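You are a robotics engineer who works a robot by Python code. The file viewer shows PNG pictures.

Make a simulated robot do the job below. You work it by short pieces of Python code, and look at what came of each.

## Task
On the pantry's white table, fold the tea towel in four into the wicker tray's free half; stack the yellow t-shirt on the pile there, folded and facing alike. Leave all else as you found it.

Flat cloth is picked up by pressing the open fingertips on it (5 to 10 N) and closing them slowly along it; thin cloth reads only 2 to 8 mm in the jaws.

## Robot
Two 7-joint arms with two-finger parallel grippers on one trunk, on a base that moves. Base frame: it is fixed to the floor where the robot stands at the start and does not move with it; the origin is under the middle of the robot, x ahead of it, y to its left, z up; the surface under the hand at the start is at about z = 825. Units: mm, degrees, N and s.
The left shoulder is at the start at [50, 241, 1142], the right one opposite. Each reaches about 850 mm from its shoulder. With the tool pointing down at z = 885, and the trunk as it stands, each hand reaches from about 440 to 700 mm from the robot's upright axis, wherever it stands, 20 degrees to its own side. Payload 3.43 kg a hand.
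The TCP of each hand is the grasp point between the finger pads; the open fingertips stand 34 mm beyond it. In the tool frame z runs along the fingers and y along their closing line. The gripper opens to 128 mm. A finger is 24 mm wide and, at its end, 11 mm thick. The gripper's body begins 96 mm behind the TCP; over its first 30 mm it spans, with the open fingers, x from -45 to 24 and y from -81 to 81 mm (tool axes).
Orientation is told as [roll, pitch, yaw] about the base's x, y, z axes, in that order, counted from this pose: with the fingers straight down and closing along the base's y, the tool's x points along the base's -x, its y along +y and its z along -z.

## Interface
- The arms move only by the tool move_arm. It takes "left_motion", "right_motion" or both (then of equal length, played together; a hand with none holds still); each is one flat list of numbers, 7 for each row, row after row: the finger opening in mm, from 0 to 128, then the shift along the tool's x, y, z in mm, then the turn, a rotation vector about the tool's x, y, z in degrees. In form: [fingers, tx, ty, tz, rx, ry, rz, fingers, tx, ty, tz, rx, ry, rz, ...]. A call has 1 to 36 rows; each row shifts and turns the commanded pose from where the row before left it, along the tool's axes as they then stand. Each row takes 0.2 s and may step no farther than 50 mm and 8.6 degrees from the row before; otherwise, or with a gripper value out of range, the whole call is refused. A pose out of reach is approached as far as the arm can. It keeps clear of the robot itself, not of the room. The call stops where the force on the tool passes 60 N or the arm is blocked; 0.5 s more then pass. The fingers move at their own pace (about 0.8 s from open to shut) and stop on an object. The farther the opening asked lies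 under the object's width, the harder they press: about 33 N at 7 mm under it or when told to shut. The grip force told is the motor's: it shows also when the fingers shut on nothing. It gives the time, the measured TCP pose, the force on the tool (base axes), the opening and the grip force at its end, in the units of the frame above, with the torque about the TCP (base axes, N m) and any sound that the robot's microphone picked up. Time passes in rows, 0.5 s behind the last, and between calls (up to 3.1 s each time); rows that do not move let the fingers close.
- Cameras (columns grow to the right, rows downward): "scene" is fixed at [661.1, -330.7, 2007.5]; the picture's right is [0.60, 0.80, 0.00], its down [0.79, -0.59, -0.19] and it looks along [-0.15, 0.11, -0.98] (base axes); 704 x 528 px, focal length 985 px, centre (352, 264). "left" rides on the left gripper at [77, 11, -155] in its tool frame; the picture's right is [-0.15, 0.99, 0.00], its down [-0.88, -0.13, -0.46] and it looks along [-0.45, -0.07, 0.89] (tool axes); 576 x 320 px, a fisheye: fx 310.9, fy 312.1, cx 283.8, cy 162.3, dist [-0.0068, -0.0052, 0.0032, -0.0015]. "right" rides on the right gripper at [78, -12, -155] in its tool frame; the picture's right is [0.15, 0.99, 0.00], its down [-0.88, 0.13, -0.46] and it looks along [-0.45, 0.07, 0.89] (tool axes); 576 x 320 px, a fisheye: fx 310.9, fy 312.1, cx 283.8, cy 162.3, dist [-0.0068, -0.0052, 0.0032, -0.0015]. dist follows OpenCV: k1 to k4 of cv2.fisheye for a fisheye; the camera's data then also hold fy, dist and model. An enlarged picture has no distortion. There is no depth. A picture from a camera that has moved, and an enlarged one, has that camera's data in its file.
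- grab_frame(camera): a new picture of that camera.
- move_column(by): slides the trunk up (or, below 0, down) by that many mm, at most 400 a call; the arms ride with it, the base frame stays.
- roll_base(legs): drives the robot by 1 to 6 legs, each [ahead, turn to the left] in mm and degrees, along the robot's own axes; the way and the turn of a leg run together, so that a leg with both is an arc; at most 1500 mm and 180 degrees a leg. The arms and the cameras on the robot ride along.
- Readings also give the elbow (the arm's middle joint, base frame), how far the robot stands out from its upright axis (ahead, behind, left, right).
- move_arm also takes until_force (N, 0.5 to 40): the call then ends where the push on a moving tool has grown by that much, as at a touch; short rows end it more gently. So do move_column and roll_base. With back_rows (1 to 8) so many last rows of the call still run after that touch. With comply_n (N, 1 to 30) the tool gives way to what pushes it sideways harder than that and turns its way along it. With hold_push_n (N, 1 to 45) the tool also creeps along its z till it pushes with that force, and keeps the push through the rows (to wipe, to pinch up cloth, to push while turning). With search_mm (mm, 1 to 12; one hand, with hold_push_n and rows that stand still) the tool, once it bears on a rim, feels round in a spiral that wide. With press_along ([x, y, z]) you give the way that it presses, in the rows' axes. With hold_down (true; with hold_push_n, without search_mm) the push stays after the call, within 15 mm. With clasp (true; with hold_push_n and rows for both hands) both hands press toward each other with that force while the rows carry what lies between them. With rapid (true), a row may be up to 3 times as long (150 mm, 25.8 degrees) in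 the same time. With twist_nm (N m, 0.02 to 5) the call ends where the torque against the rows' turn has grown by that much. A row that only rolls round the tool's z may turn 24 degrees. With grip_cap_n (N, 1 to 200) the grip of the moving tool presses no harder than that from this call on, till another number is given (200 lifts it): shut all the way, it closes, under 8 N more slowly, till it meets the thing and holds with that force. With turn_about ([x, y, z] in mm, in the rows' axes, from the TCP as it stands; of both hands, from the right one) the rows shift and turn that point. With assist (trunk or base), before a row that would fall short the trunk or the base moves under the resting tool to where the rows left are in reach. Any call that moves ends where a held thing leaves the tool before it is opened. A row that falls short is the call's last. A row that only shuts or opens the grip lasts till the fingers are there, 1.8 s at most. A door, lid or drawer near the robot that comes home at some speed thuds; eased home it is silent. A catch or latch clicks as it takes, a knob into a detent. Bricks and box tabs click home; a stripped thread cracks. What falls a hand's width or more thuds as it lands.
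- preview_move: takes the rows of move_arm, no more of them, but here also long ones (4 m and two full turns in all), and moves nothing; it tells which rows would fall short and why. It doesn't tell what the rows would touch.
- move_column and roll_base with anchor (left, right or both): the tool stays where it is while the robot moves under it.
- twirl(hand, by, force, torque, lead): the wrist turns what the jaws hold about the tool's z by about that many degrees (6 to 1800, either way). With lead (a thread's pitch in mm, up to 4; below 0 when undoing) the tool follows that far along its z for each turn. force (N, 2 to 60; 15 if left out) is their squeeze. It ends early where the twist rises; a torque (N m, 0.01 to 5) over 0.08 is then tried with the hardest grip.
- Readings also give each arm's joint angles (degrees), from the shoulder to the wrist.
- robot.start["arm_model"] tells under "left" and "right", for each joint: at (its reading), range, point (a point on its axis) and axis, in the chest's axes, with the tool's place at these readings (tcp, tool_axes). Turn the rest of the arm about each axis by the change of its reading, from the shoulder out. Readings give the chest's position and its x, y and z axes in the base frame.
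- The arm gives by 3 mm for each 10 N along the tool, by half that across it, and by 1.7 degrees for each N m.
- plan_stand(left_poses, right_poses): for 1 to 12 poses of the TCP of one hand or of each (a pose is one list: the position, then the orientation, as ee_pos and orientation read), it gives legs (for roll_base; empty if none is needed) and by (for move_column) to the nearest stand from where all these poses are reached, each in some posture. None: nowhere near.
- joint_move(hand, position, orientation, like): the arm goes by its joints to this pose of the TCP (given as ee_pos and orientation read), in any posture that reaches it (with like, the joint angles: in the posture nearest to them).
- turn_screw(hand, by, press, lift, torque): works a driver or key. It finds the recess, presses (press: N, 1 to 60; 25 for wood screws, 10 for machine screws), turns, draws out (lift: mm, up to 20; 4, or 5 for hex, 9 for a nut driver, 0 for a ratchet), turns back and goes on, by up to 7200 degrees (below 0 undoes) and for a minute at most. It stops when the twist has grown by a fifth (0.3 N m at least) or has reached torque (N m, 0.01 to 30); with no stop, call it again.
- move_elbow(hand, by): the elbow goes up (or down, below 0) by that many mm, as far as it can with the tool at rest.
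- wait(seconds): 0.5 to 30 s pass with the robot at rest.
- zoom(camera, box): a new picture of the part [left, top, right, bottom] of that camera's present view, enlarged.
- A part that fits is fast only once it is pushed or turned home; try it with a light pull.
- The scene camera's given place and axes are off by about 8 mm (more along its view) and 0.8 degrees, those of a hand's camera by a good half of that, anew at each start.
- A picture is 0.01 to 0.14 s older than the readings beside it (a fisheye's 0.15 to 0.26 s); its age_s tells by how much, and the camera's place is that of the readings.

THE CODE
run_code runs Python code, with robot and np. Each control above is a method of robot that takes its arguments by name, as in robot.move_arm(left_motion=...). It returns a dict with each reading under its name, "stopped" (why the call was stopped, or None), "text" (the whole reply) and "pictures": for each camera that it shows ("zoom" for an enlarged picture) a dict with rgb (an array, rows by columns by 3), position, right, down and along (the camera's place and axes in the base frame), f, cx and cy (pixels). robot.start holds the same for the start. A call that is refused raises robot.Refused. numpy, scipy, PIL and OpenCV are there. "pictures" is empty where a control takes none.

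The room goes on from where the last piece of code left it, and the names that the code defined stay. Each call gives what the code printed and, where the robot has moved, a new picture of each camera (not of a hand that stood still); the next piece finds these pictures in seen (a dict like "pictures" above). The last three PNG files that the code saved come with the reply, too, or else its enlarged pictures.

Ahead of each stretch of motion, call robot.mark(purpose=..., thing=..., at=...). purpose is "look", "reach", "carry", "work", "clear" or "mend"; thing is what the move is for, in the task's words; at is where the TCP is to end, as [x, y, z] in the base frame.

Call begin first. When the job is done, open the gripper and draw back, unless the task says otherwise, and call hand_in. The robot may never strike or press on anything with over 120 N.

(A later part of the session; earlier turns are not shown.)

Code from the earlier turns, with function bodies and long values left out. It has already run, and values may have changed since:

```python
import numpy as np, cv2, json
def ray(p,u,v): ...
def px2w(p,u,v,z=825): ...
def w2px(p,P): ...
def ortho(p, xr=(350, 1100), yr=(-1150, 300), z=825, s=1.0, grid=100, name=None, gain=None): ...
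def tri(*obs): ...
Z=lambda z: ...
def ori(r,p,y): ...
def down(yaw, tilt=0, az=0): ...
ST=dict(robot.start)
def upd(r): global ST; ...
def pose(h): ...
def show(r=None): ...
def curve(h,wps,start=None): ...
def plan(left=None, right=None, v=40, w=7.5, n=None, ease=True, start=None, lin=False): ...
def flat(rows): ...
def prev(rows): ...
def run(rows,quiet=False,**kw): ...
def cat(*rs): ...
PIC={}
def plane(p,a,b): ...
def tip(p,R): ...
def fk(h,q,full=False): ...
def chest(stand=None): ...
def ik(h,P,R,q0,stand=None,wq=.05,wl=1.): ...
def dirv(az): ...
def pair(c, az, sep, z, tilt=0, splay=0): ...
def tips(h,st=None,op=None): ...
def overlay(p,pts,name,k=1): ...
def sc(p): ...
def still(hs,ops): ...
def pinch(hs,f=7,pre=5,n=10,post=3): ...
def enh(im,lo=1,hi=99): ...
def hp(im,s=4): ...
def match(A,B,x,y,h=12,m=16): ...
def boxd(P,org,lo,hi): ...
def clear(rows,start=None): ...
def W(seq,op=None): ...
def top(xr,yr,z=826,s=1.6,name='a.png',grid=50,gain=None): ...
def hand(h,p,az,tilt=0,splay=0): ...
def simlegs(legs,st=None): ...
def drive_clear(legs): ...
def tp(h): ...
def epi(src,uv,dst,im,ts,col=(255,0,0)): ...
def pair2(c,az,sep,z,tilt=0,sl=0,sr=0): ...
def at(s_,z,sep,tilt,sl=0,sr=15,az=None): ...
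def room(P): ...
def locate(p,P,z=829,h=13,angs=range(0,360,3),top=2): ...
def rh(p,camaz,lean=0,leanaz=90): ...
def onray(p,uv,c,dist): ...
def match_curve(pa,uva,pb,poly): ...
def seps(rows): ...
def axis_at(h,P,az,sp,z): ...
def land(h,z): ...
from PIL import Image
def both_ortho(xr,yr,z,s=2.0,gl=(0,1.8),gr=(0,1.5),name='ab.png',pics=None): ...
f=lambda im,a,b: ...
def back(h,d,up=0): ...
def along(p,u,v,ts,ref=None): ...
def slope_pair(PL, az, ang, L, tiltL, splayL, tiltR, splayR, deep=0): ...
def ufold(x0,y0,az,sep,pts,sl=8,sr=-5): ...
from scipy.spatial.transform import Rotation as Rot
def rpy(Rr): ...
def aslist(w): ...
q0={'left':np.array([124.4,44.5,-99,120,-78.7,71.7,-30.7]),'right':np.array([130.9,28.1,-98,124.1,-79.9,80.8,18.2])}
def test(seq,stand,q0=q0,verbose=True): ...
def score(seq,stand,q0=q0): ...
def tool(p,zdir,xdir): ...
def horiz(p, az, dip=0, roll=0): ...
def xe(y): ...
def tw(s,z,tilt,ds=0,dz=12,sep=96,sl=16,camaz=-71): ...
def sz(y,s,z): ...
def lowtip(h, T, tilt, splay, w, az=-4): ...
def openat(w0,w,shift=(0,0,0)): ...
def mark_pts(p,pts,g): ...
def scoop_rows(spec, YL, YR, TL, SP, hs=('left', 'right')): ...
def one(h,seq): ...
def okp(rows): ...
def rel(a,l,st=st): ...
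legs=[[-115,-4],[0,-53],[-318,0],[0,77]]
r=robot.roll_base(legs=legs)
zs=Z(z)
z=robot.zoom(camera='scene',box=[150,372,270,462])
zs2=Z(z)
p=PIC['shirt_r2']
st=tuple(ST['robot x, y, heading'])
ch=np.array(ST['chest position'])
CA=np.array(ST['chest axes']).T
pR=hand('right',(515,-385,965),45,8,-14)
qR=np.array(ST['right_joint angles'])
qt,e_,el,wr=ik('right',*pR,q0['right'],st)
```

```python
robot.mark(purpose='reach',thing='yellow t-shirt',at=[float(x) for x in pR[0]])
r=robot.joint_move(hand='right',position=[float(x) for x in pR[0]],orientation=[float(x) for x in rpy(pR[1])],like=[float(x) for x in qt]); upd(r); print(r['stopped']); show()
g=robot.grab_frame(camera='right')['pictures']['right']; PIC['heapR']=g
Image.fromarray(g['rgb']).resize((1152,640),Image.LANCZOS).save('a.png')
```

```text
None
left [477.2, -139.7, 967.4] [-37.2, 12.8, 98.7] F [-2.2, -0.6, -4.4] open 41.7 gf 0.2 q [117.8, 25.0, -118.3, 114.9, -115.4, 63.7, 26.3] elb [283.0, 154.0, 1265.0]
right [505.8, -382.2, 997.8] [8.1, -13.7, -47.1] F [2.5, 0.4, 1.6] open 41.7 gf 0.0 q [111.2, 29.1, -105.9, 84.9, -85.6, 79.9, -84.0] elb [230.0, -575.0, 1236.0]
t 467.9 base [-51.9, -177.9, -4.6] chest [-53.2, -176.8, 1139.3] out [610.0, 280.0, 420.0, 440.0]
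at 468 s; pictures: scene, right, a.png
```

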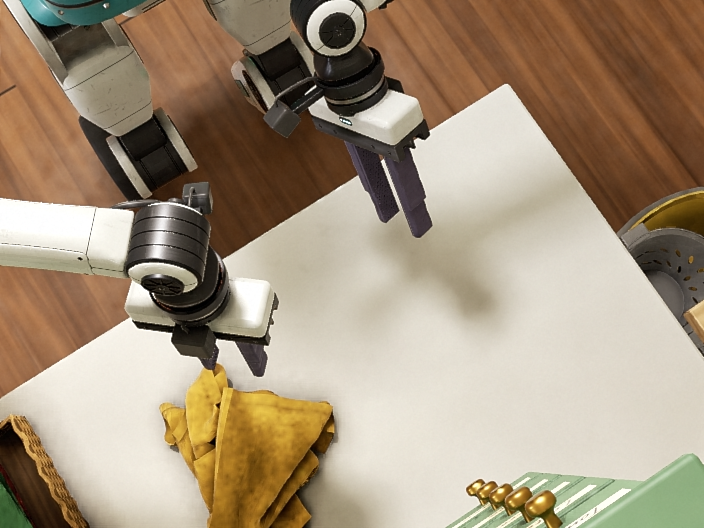

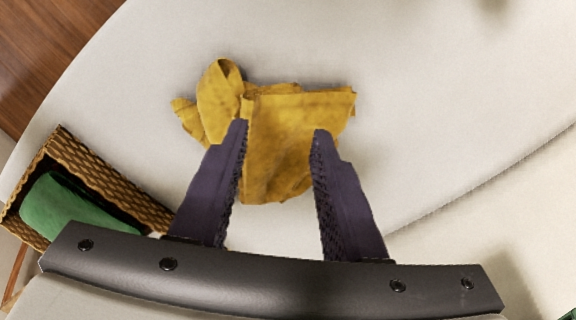

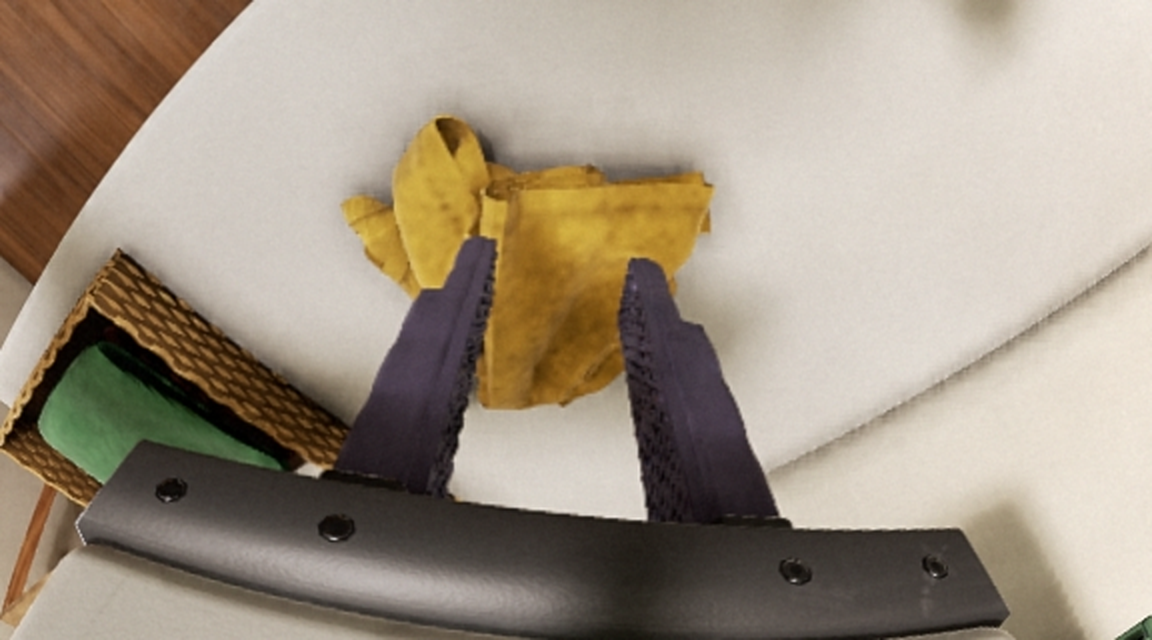

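```python
za=Z(robot.zoom(camera='right',box=[225,62,305,122])); zb=Z(robot.zoom(camera='right',box=[290,65,370,125])); zc=Z(robot.zoom(camera='right',box=[160,45,370,215]))
Image.fromarray(np.hstack([f(za['rgb'],10,1.4),f(zb['rgb'],10,1.4)])).resize((1536,768),Image.LANCZOS).save('a.png')
Image.fromarray(f(zc['rgb'],0,1.25)).resize((1152,1152),Image.LANCZOS).save('b.png')
z=robot.zoom(camera='scene',box=[170,352,270,427]); zs2=Z(z); PIC['heap3']=zs2
Image.fromarray(f(zs2['rgb'],0,1.15)).save('c.png')
```

```text
at 468 s; pictures: a.png, b.png, c.png
```

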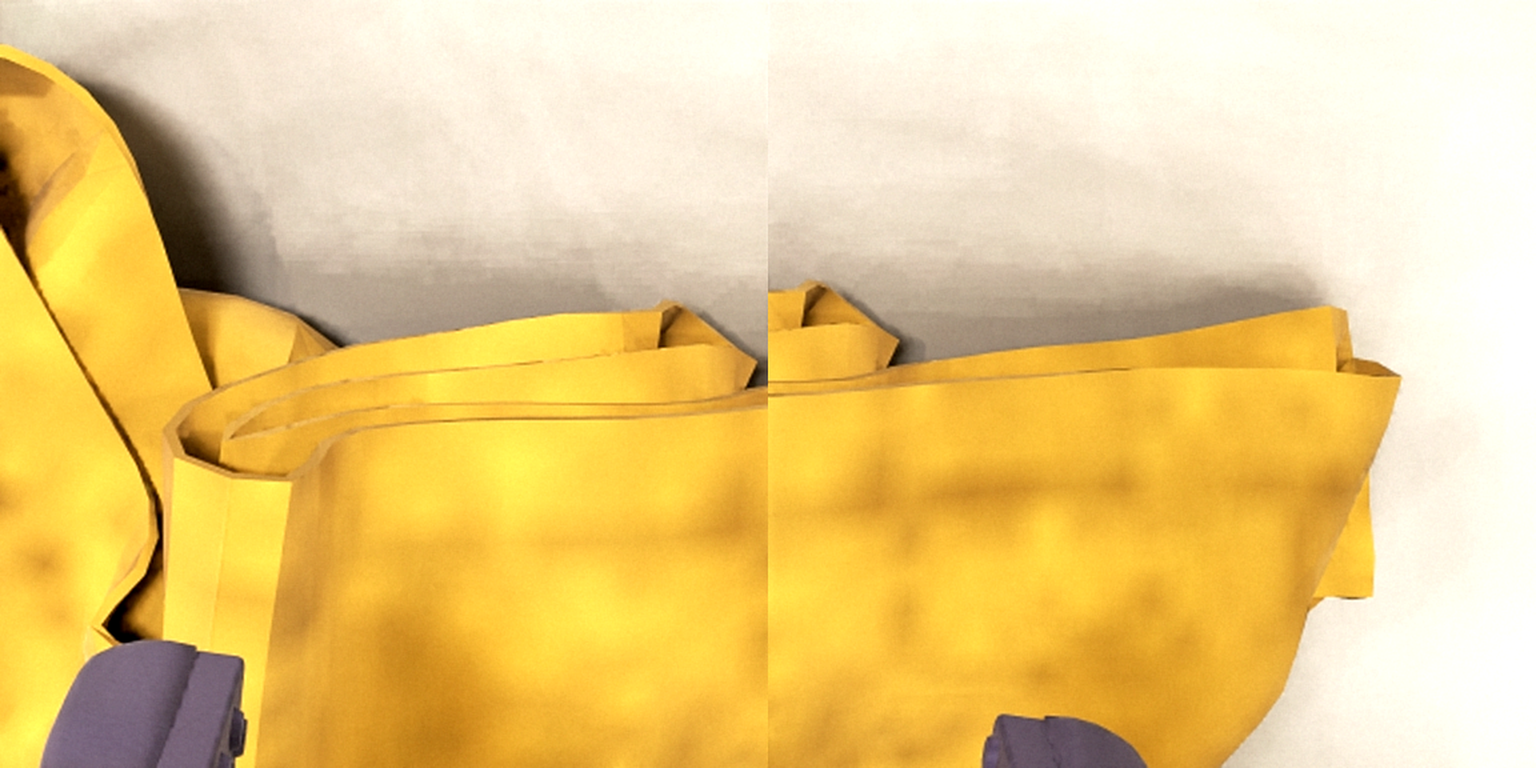

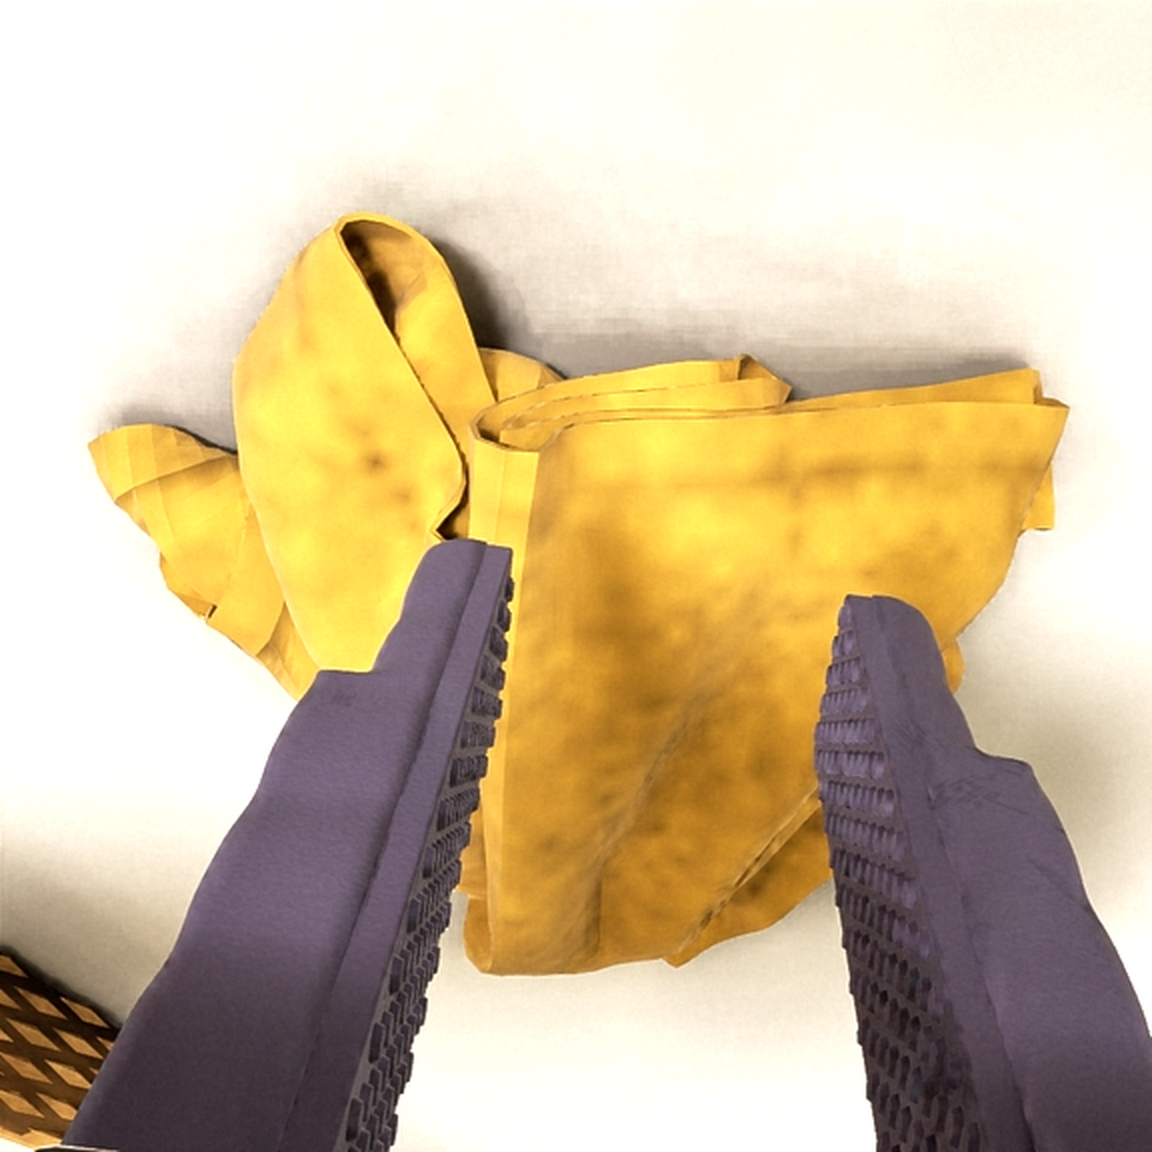

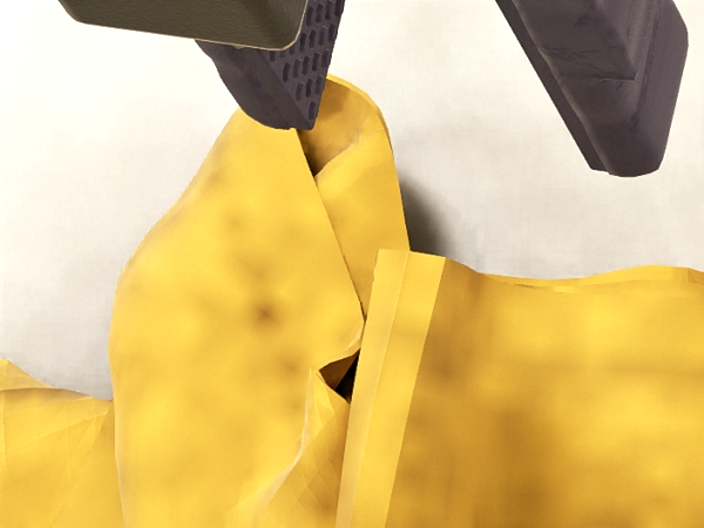

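```python
H=sc(PIC['heap']); k=0.75; p2=PIC['shirt_r2']
print('top corner',tri((H,1226/2,292/2),(zb,(1400-768)*k,378*k)), tri((p2,948/2,212/2),(zb,(1400-768)*k,378*k)))
print('2nd corner',tri((H,1188/2,259/2),(zb,(1337-768)*k,307*k)), tri((p2,905/2,188/2),(zb,(1337-768)*k,307*k)))
print('left loop',tri((H,538/2,172/2),(za,175*k,457*k)), tri((p2,330/2,433/2),(za,175*k,457*k)))
print('under end',tri((p2,612/2,279/2),(za,665*k,302*k)))
print('under corner',tri((H,1172/2,592/2),(p2,1001/2,420/2)), tri((H,1233/2,457/2),(p2,1011/2,338/2)))
print('sleeve far',tri((H,1088/2,987/2),(p2,1061/2,701/2)))
print('loop near',tri((sc(PIC['heap3']),330,75),(zc,360/2,213/2)))
```

```text
top corner (array([ 606.4, -330.5,  838.9]), [3.1, 3.1]) (array([ 607.4, -335.1,  839.1]), [1.9, 1.9])
2nd corner (array([ 596.9, -332.4,  833. ]), [2.9, 2.9]) (array([ 598.5, -336.9,  832.3]), [1.9, 1.9])
left loop (array([ 514.6, -417.5,  877.4]), [3.1, 3.1]) (array([ 515.6, -423.1,  873.5]), [1.4, 1.4])
under end (array([ 553.5, -383.4,  834.5]), [1.8, 1.8])
under corner (array([ 643. , -369.9,  842.7]), [2.5, 2.5]) (array([ 630.4, -346.4,  859. ]), [2.6, 2.6])
sleeve far (array([ 690.4, -424.2,  846.5]), [2.5, 2.5])
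loop near (array([ 480.9, -411. ,  848.9]), [5.8, 5.8])
at 468 s; pictures: none, as the robot has not moved
```

```python
print(px2w(za,175*k,457*k,875), px2w(za,290*k,482*k,876), px2w(za,165*k,640*k,873))
Lp=np.array([515.,-420.5,875]); fd=dirv(-42); cd=dirv(48)
T0=Lp+fd*8+cd*9
w=hand('right',(T0[0]-3,T0[1]+3,900),48,4,-12)
rows=plan(right=[(*w,40)],v=18); 
if okp(rows):
    robot.mark(purpose='reach',thing='yellow t-shirt',at=[float(x) for x in w[0]])
    r=run(rows)
    zd=Z(robot.zoom(camera='right',box=[215,60,355,200])); Image.fromarray(f(zd['rgb'],0,1.25)).resize((1152,1152),Image.LANCZOS).save('a.png')
```

```text
[ 514.22757131 -421.23875006  875.        ] [ 523.27618408 -414.06974856  876.        ] [ 530.51150502 -437.38327868  873.        ]
PREVIEW 6 every row is in reach
stopped: None
left [477.2, -139.8, 967.4] [-37.2, 12.8, 98.7] F [-2.2, -0.6, -4.4] open 41.7 gf 0.0 q [117.8, 25.0, -118.3, 114.8, -115.4, 63.7, 26.3] elb [283.0, 154.0, 1265.0]
right [518.0, -412.9, 933.6] [4.2, -12.3, -42.7] F [1.9, 1.3, 2.1] open 41.7 gf 0.1 q [104.4, 29.7, -108.3, 79.9, -87.8, 76.6, -92.8] elb [238.0, -579.0, 1203.0]
t 469.5 base [-51.9, -177.9, -4.6] chest [-53.2, -176.9, 1139.3] out [620.0, 280.0, 420.0, 450.0]
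at 470 s; pictures: scene, right, a.png
```

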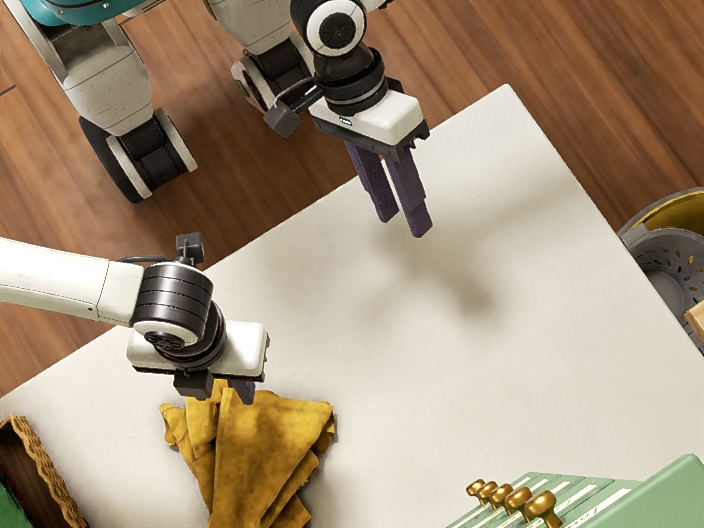

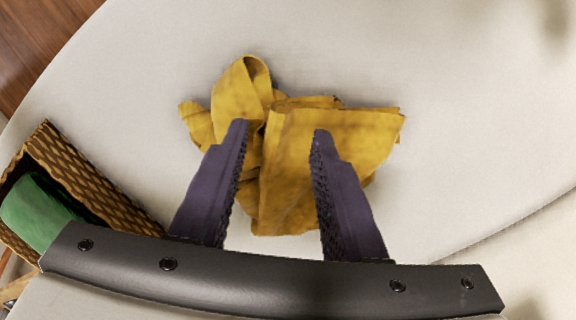

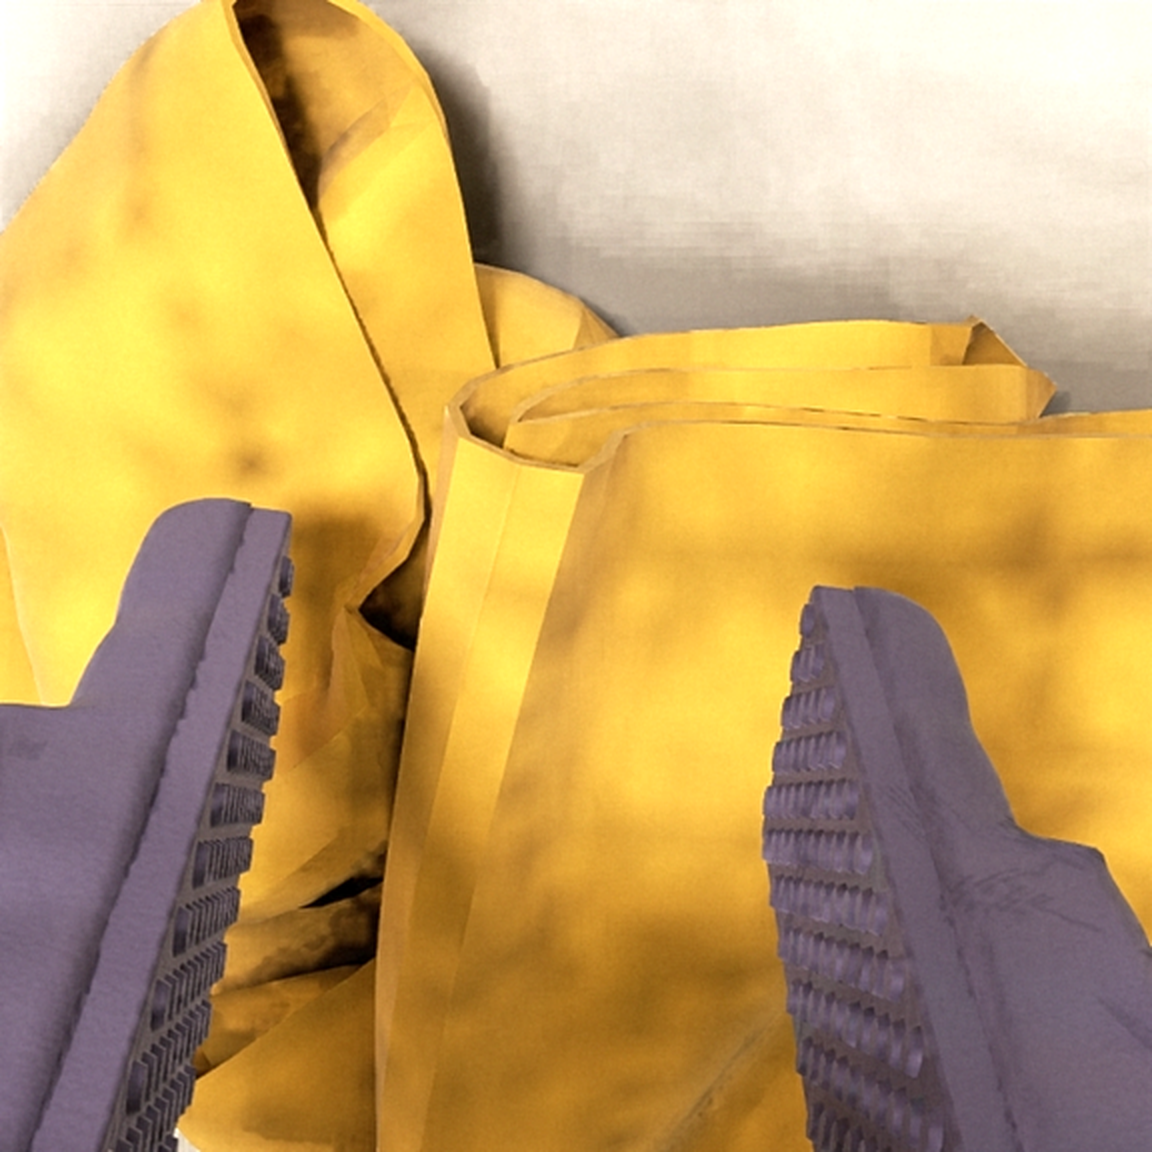

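```python
print('loop',tri((za,175*k,457*k),(zd,457/2,435/2)),tri((p2,330/2,433/2),(zd,457/2,435/2)))
print('loop right',tri((za,290*k,482*k),(zd,583/2,472/2)),tri((p2,380/2,430/2),(zd,583/2,472/2)))
print('notch',tri((za,100*k,628*k),(zd,353/2,608/2)),tri((p2,338/2,535/2),(zd,353/2,608/2)))
print('edge',tri((za,350*k,432*k),(zd,632/2,430/2)))
print('inner',tri((za,222*k,468*k),(zd,505/2,450/2)))
print('nb edge',tri((za,155*k,505*k),(zd,422/2,480/2)))
print(tips('right').round())
```

```text
loop (array([ 505.1, -413. ,  896.7]), [0.2, 0.2]) (array([ 515.6, -421. ,  877. ]), [1.5, 1.5])
loop right (array([ 512.9, -406.1,  898.5]), [0.1, 0.1]) (array([ 523.7, -413.1,  880.7]), [1.9, 1.9])
notch (array([ 512.4, -428.9,  899.7]), [0.2, 0.2]) (array([ 525.3, -440.4,  877.7]), [2.2, 2.2])
edge (array([ 523.2, -406.2,  876.2]), [0.5, 0.5])
inner (array([ 509.8, -411.5,  894. ]), [0.1, 0.1])
nb edge (array([ 510.6, -420.5,  889.5]), [0.0, 0.0])
[[ 520. -439.  902.]
 [ 503. -424.  896.]
 [ 495. -432.  896.]
 [ 512. -448.  901.]
 [ 547. -408.  905.]
 [ 530. -393.  899.]
 [ 538. -384.  900.]
 [ 555. -400.  905.]]
at 470 s; pictures: none, as the robot has not moved
```

```python
T1=tp('right')+cd*4.5+fd*2; T1[2]=858   # centre at opening 34
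P1,R1_=hand('right',T1,48,4,-12)
P0,_=pose('right')
seq=[(P0+(P1-P0)*u+(cd*2*(1-u)),R1_,34) for u in (0.15,0.45,0.8,1.0)]+[(P1,R1_,20),(P1-cd*4,R1_,0),(P1-cd*9,R1_,0),(P1-cd*13,R1_,0),(P1-cd*13,R1_,0),(P1-cd*13,R1_,0)]
rows={'right':one('right',seq)}; print(rows['right'].round(1))
robot.mark(purpose='reach',thing='yellow t-shirt',at=[float(x) for x in seq[-1][0]])
r=run(rows)
zd=Z(robot.zoom(camera='right',box=[205,50,365,210])); Image.fromarray(f(zd['rgb'],0,1.25)).resize((864,864),Image.LANCZOS).save('a.png')
```

```text
[[34.   1.1  1.9  6.4  0.1  0.3  0.2]
 [34.   2.  -0.1 12.6  0.   0.   0. ]
 [34.   2.3 -0.1 14.7  0.   0.   0. ]
 [34.   1.3 -0.1  8.4  0.   0.   0. ]
 [20.   0.   0.   0.   0.   0.   0. ]
 [ 0.  -0.1 -4.  -0.3  0.   0.   0. ]
 [ 0.  -0.1 -5.  -0.3  0.   0.   0. ]
 [ 0.  -0.1 -4.  -0.3  0.   0.   0. ]
 [ 0.   0.   0.   0.   0.   0.   0. ]
 [ 0.   0.   0.   0.   0.   0.   0. ]]
stopped: None
left [477.2, -139.7, 967.4] [-37.2, 12.8, 98.7] F [-2.2, -0.6, -4.4] open 41.7 gf 0.0 q [117.8, 25.0, -118.3, 114.8, -115.4, 63.7, 26.3] elb [283.0, 154.0, 1265.0]
right [514.1, -420.7, 891.0] [4.0, -11.8, -42.7] F [2.4, 1.1, 0.4] open 3.9 gf 27.1 q [100.4, 30.9, -109.7, 80.8, -90.6, 72.8, -92.0] elb [238.0, -585.0, 1182.0]
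t 472.6 base [-51.9, -177.9, -4.6] chest [-53.2, -176.9, 1139.3] out [620.0, 280.0, 420.0, 460.0]
at 473 s; pictures: scene, right, a.png
```

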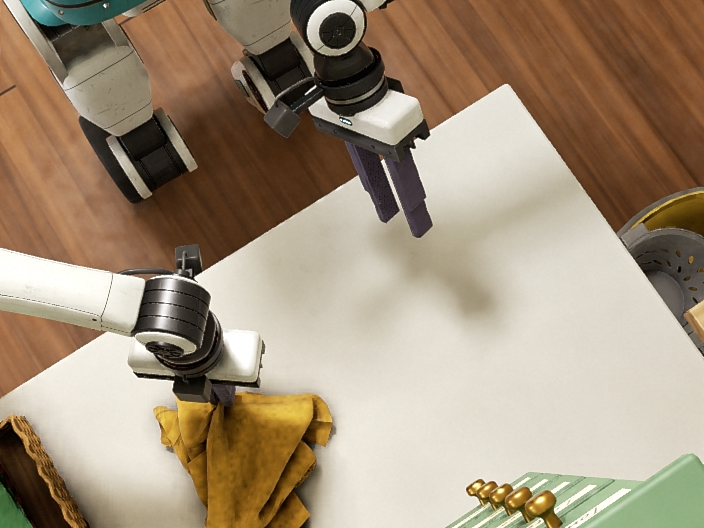

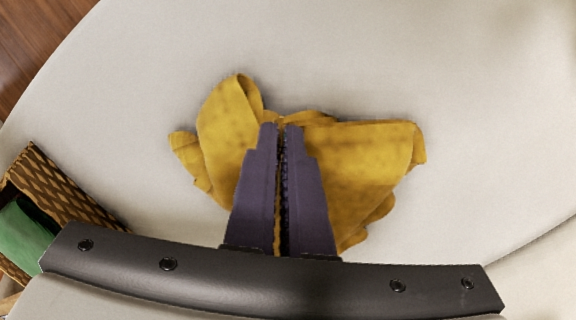

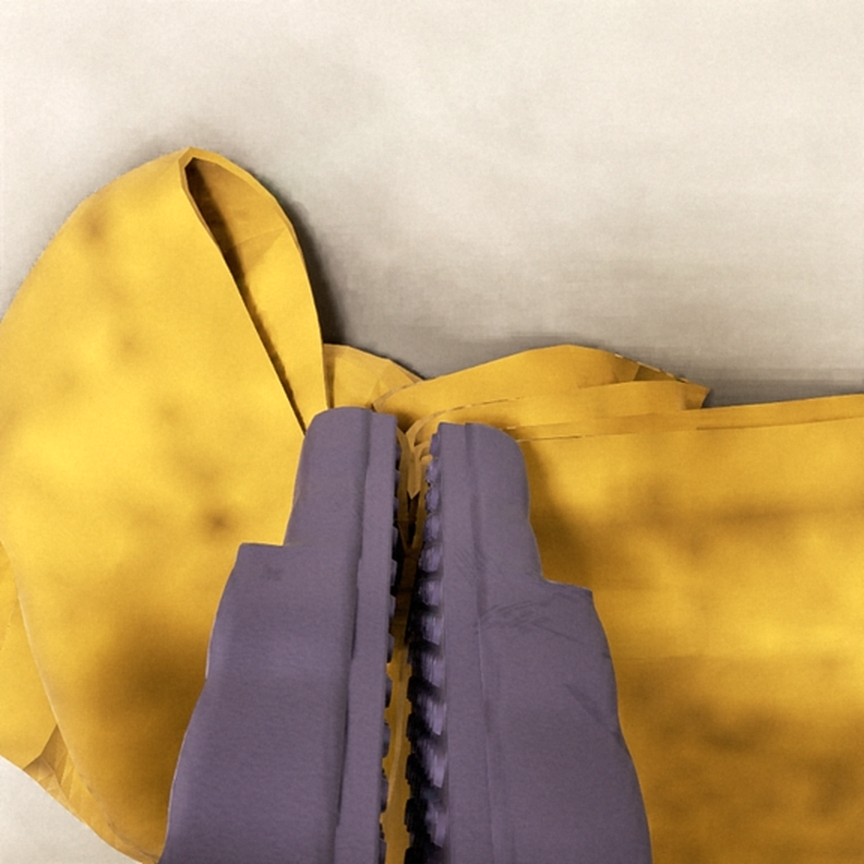

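```python
Rs=[hand('right',(520,-400,1010),44,14,-8),rh((505,-320,1170),128,32,20),rh((490,-230,1300),118,50,18)]
Lm=[hand('left',(470,-60,1020),0,25,35),horiz((455,-20,1110),-80,42),horiz((450,-10,1160),-78,20)]
rows=plan(left=[(*w,50) for w in Lm],right=[(*w,0) for w in Rs],v=26,w=6)
cl=clear(rows)
if okp(rows):
    robot.mark(purpose='work',thing='yellow t-shirt',at=[float(x) for x in Rs[-1][0]])
    r=run(rows)
```

```text
CLEAR {'left': (225, 13, 'body low', 998), 'right': (173, 4, 'body low', 978)}
PREVIEW 21 every row is in reach
stopped: None
left [443.3, 21.0, 1171.4] [-0.1, 70.1, 102.2] F [4.5, 1.3, -1.6] open 48.8 gf 0.0 q [114.9, 75.8, -99.2, 96.9, -24.8, 61.1, -60.3] elb [126.0, 347.0, 1176.0]
right [464.9, -238.5, 1321.5] [49.8, -7.4, -65.5] F [2.7, -2.1, 1.8] open 3.9 gf 26.9 q [135.9, 23.4, -87.5, 85.4, -83.7, 76.3, -53.7] elb [172.0, -542.0, 1350.0]
t 477.2 base [-51.9, -177.9, -4.6] chest [-53.1, -177.0, 1139.0] out [560.0, 280.0, 600.0, 410.0]
at 478 s; pictures: scene, right, left
```

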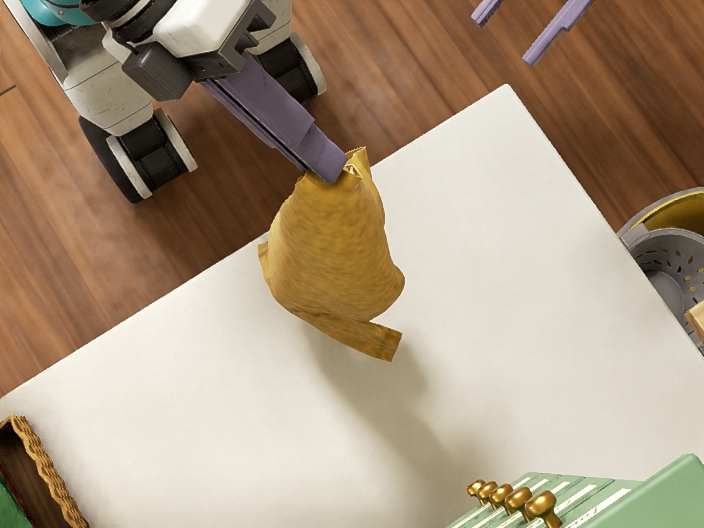

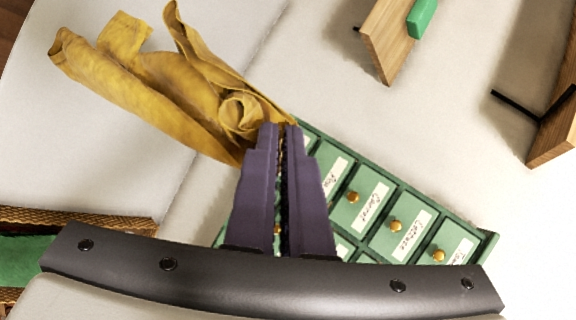

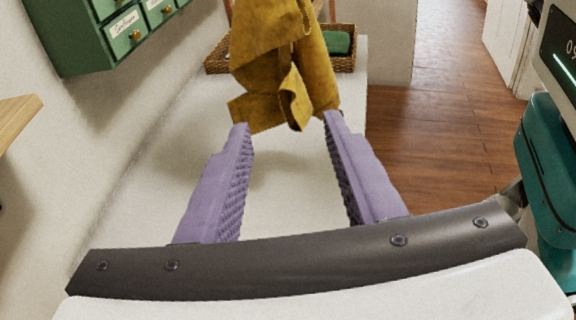

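```python
zl=Z(robot.zoom(camera='left',box=[205,0,365,150])); zr=Z(robot.zoom(camera='right',box=[40,0,310,185])); zs=Z(robot.zoom(camera='scene',box=[200,135,460,370]))
Image.fromarray(f(zl['rgb'],0,1.5)).resize((1008,1008),Image.LANCZOS).save('a.png')
Image.fromarray(f(zr['rgb'],0,1.2)).resize((1152,1152),Image.LANCZOS).save('b.png')
Image.fromarray(f(zs['rgb'],0,1.25)).resize((1232,924),Image.LANCZOS).save('c.png')
```

```text
at 482 s; pictures: a.png, b.png, c.png
```

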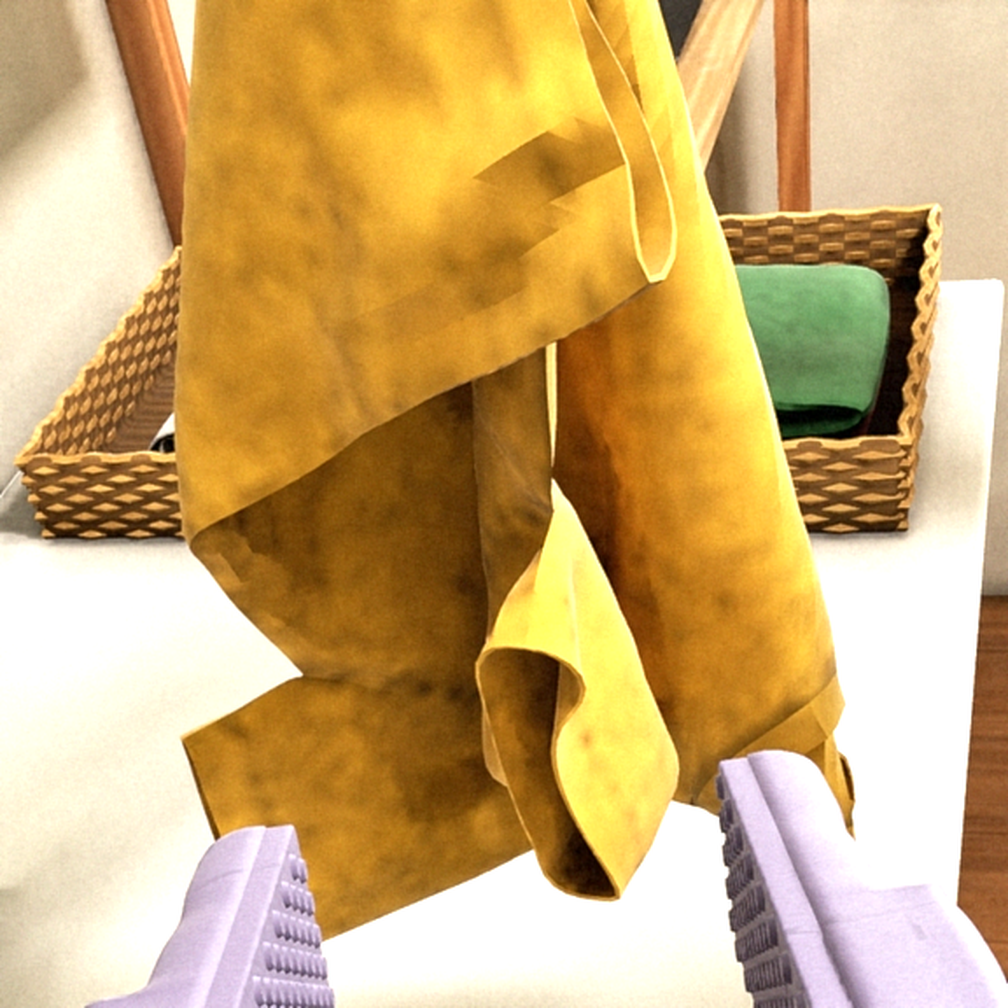

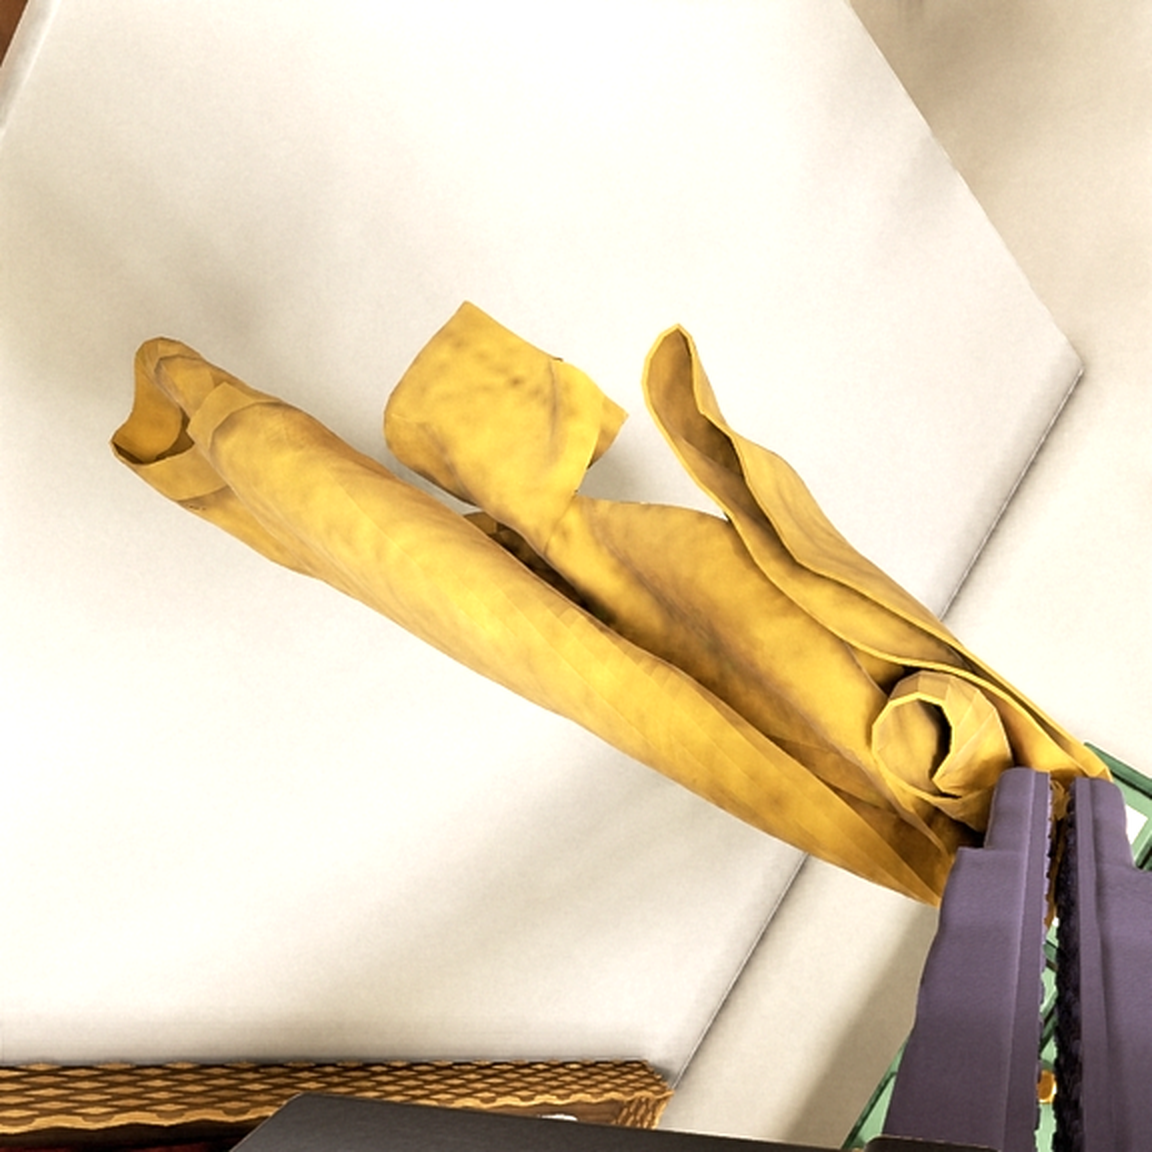

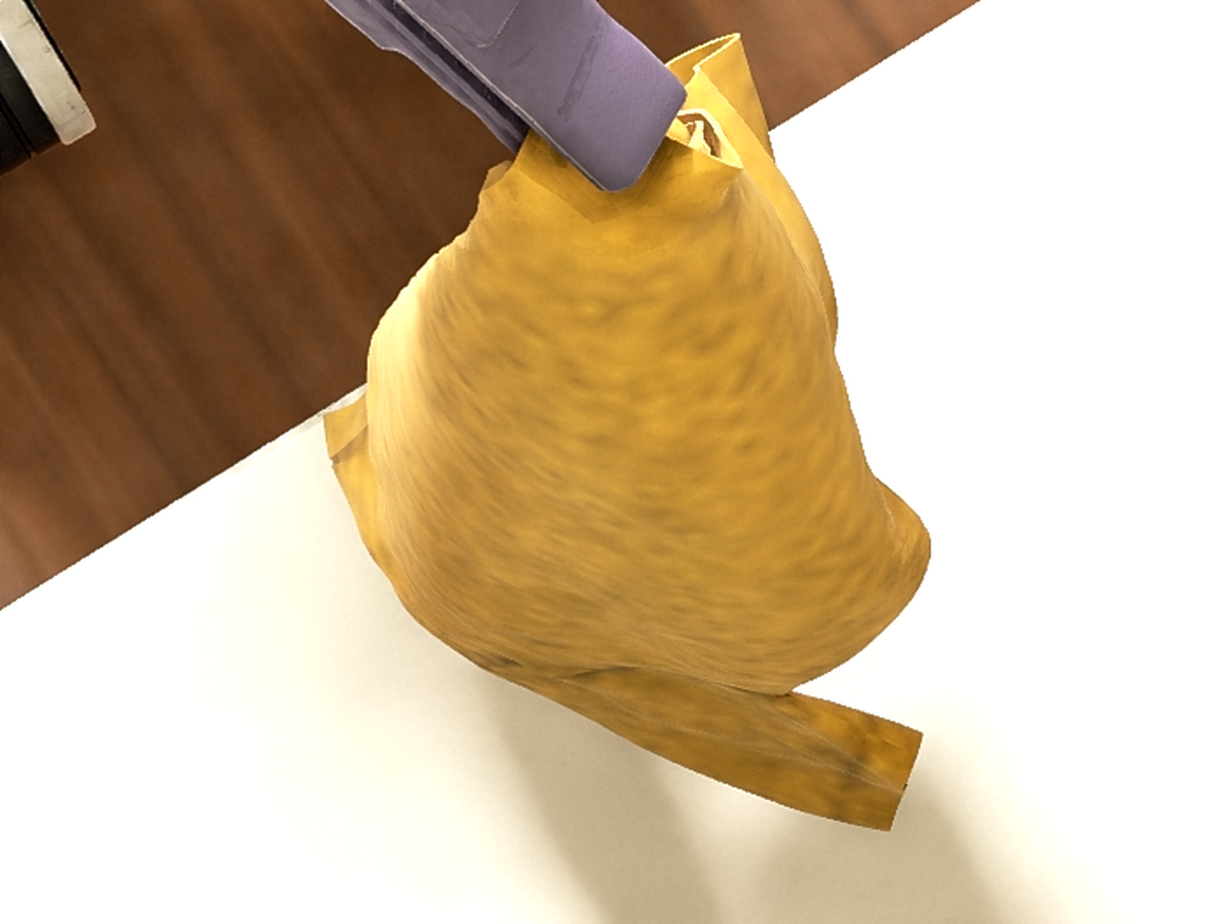

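```python
ZS=sc(zs); a=1/1.75; b=0.5
TR=tp('right'); print('tip',TR)
def rep(n,*o):
    P,e=tri(*o); print(n,P.round(),e,'dist',np.linalg.norm(P-TR).round()); return P
HC=rep('hem corner',(zl,655*a,282*a),(zr,680*b,325*b))
rep('hem corner s',(zl,655*a,282*a),(ZS,738*a,35*a))
S1=rep('sleeve1 armpit-side corner',(zl,183*a,738*a),(ZS,922*a,733*a))
A1=rep('armpit1',(zl,301*a,677*a),(ZS,790*a,692*a))
S1b=rep('sleeve1 top corner',(zl,300*a,945*a),(ZS,891*a,830*a))
S2=rep('sleeve2 top',(zl,615*a,898*a),(zr,466*b,302*b))
S2b=rep('sleeve2 under',(zl,482*a,660*a),(zr,560*b,360*b))
A2=rep('armpit2',(zl,553*a,480*a),(zr,577*b,495*b))
rep('collar',(zr,112*b,445*b),(ZS,325*a,415*a))
rep('collar2',(zr,160*b,338*b),(zl,853*a,835*a))
print(np.linalg.norm(S1-S1b),np.linalg.norm(S1-A1),np.linalg.norm(HC-A1),np.linalg.norm(S2-S2b))
zc2=Z(robot.zoom(camera='right',box=[45,10,135,85])); zc3=Z(robot.zoom(camera='right',box=[205,75,300,150]))
Image.fromarray(np.hstack([f(zc2['rgb'],0,1.2),f(zc3['rgb'],0,1.2)])).resize((1536,768),Image.LANCZOS).save('c.png')
```

```text
tip [ 489.70297036 -230.30280219 1299.73721963]
hem corner [ 450. -176. 1159.] [1.0, 1.0] dist 156.0
hem corner s [ 449. -172. 1160.] [0.8, 0.8] dist 157.0
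sleeve1 armpit-side corner [ 592. -219. 1024.] [0.4, 0.4] dist 295.0
armpit1 [ 564. -240. 1028.] [0.9, 0.9] dist 282.0
sleeve1 top corner [ 594. -234.  926.] [9.1, 9.1] dist 388.0
sleeve2 top [ 473. -190.  994.] [0.5, 0.5] dist 309.0
sleeve2 under [ 489. -194. 1060.] [10.7, 10.7] dist 242.0
armpit2 [ 482. -228. 1090.] [0.8, 0.8] dist 210.0
collar [ 415. -290.  947.] [1.4, 1.4] dist 365.0
collar2 [ 414. -250.  963.] [0.0, 0.0] dist 346.0
98.59533457522227 35.914620978091875 185.59563572455045 68.59686581761586
at 482 s; pictures: c.png
```

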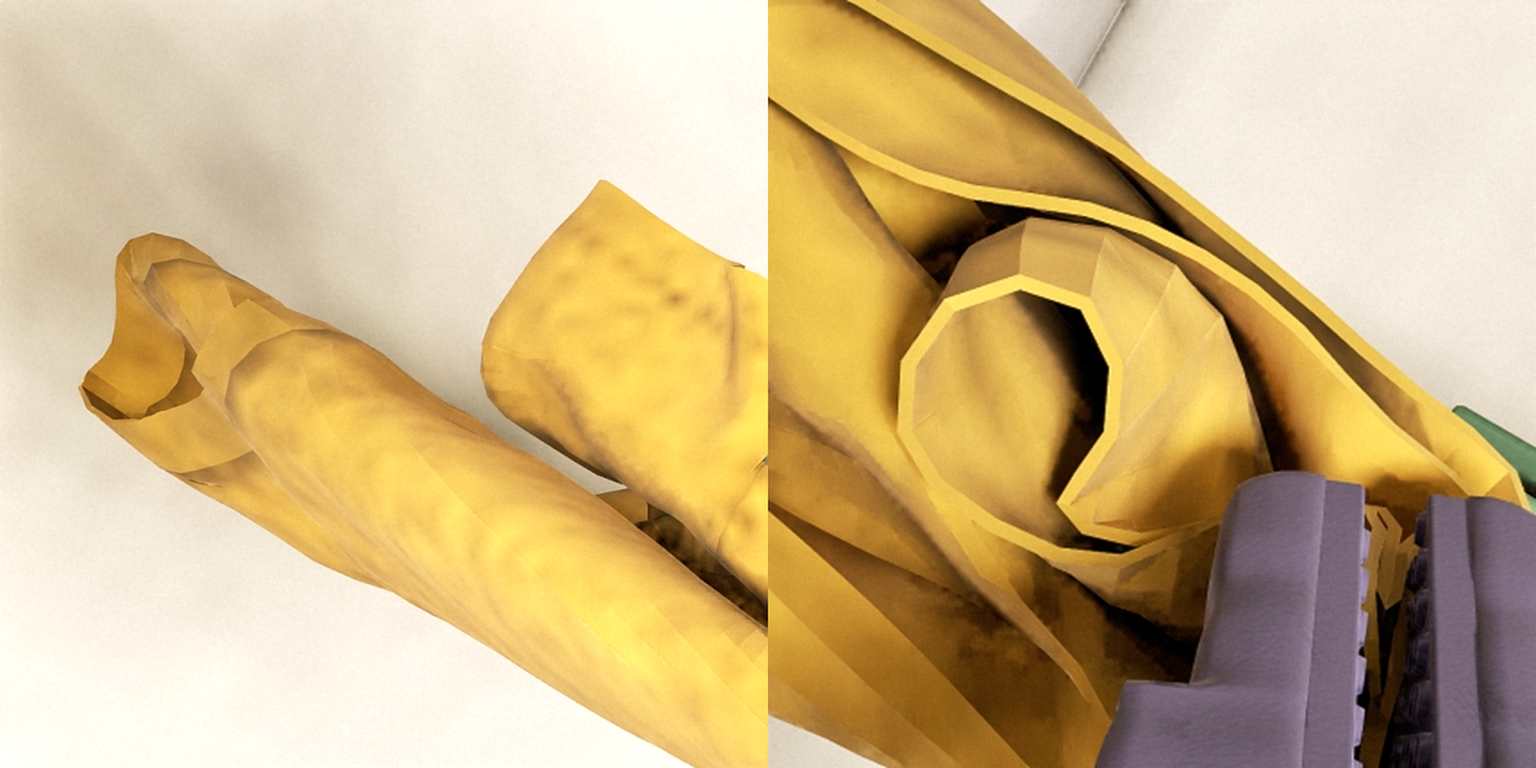

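```python
polyS=[(u*a,v*a) for u,v in [(738,35),(752,75),(768,130),(778,170),(800,220),(822,270),(835,320)]]
for uv in [(610,308),(560,338),(470,381),(360,435)]: print('seam',match_curve(zl,(uv[0]*a,uv[1]*a),ZS,polyS))
polyO=[(u*b,v*b) for u,v in [(690,330),(697,400),(735,440),(750,490),(800,560),(900,620),(980,670)]]
polyI=[(u*b,v*b) for u,v in [(675,327),(645,375),(680,460),(730,520),(790,600),(900,660),(980,680)]]
for uv in [(637,240),(627,165),(600,85),(575,10)]: print('hem outer',match_curve(zl,(uv[0]*a,uv[1]*a),zr,polyO))
for uv in [(675,235),(660,165),(625,70),(590,10)]: print('hem inner',match_curve(zl,(uv[0]*a,uv[1]*a),zr,polyI))
```

```text
seam (array([ 457.3, -173.7, 1155.5]), 0.0, array([429.,  40.]))
seam (array([ 467.8, -177. , 1148.9]), 0.0, array([437.,  69.]))
seam (array([ 487.7, -182.6, 1138.6]), 0.0, array([456., 123.]))
seam (array([ 512.4, -188.2, 1126. ]), 1.7, array([477., 183.]))
hem outer (array([ 452.1, -178.6, 1165.2]), 0.0, array([346., 172.]))
hem outer (array([ 454.4, -190. , 1173.9]), 0.0, array([350., 201.]))
hem outer (array([ 458.6, -193.8, 1186.3]), 0.0, array([368., 220.]))
hem outer (array([ 463.4, -203.3, 1195.7]), 0.1, array([378., 249.]))
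hem inner (array([ 446.7, -188.3, 1161.8]), 0.3, array([325., 183.]))
hem inner (array([ 449.4, -197.4, 1170.6]), 0.1, array([331., 208.]))
hem inner (array([ 455.9, -206.8, 1184.1]), 0.0, array([349., 241.]))
hem inner (array([ 462. , -211.3, 1193.1]), 0.0, array([366., 261.]))
at 482 s; pictures: none, as the robot has not moved
```

```python
st=tuple(ST['robot x, y, heading']); qL=np.array(ST['left_joint angles'])
hemd=np.array([0.27,-0.65,0.71]); sd=np.array([0.86,-0.18,-0.48]); nrm=np.cross(hemd,sd); nrm/=np.linalg.norm(nrm)
G=HC+22*hemd+25*sd; print(G,nrm)
for mix in (0,20,35):
    zd_=sd*np.cos(np.radians(mix))+hemd*np.sin(np.radians(mix)); xd=np.cross(zd_,nrm); xd=xd if xd@hemd>0 else -xd
    w=tool(G,zd_,xd); pre=tool(G-60*zd_,zd_,xd); q=qL
    for u in (0.3,0.6,1):
        from scipy.spatial.transform import Slerp
        Ru=Slerp([0,1],Rot.concatenate([pose('left')[1],pre[1]]))(u); q,e_,el,wr=ik('left',pose('left')[0]*(1-u)+pre[0]*u,Ru,q,st)
    print(mix,zd_.round(2),q,e_,el,wr, ik('left',*w,q,st)[:2])
    rows=plan(left=[(*pre,42),(*w,42)],v=22,w=7); okp(rows)
```

```text
[ 477.34 -194.5  1162.92] [0.43939852 0.73952429 0.50993407]
0 [ 0.86 -0.18 -0.48] [ 145.   26. -101.  125. -104.   76.   62.] 0.1 [ 195.  161. 1375.] [ 194. -135. 1321.] (array([ 138.,   23., -106.,  120., -112.,   72.,   62.]), 0.0)
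PREVIEW 14 every row is in reach
20 [ 0.9  -0.39 -0.21] [ 120.   40.  -92.  144. -141.   81.   65.] 1.9 [ 248.  225. 1267.] [ 182.  -67. 1234.] (array([ 116.,   37.,  -97.,  134., -149.,   75.,   64.]), 0.1)
PREVIEW 13 left hand would fall short: row 9 (row 9: joint 4 at its end (1 is at the shoulder); short by 13.0 mm and 6.0 degrees; another posture of the arm reaches the last pose; with assist the robot looks for a place from which the rows are in reach)
35 [ 0.86 -0.52  0.01] [  60.   44.  -50.  144. -164.   67.   28.] 29.7 [ 242.  244. 1033.] [ 227.  -22. 1173.] (array([  45.,   26.,  -35.,  137., -164.,   70.,    6.]), 13.8)
PREVIEW 13 left hand would fall short: row 7, 8, 9 (row 7: joint 4 at its end (1 is at the shoulder); short by 9.0 mm and 3.0 degrees; another posture of the arm reaches the last pose; with assist the robot looks for a place from which the rows are in reach)
at 482 s; pictures: scene
```

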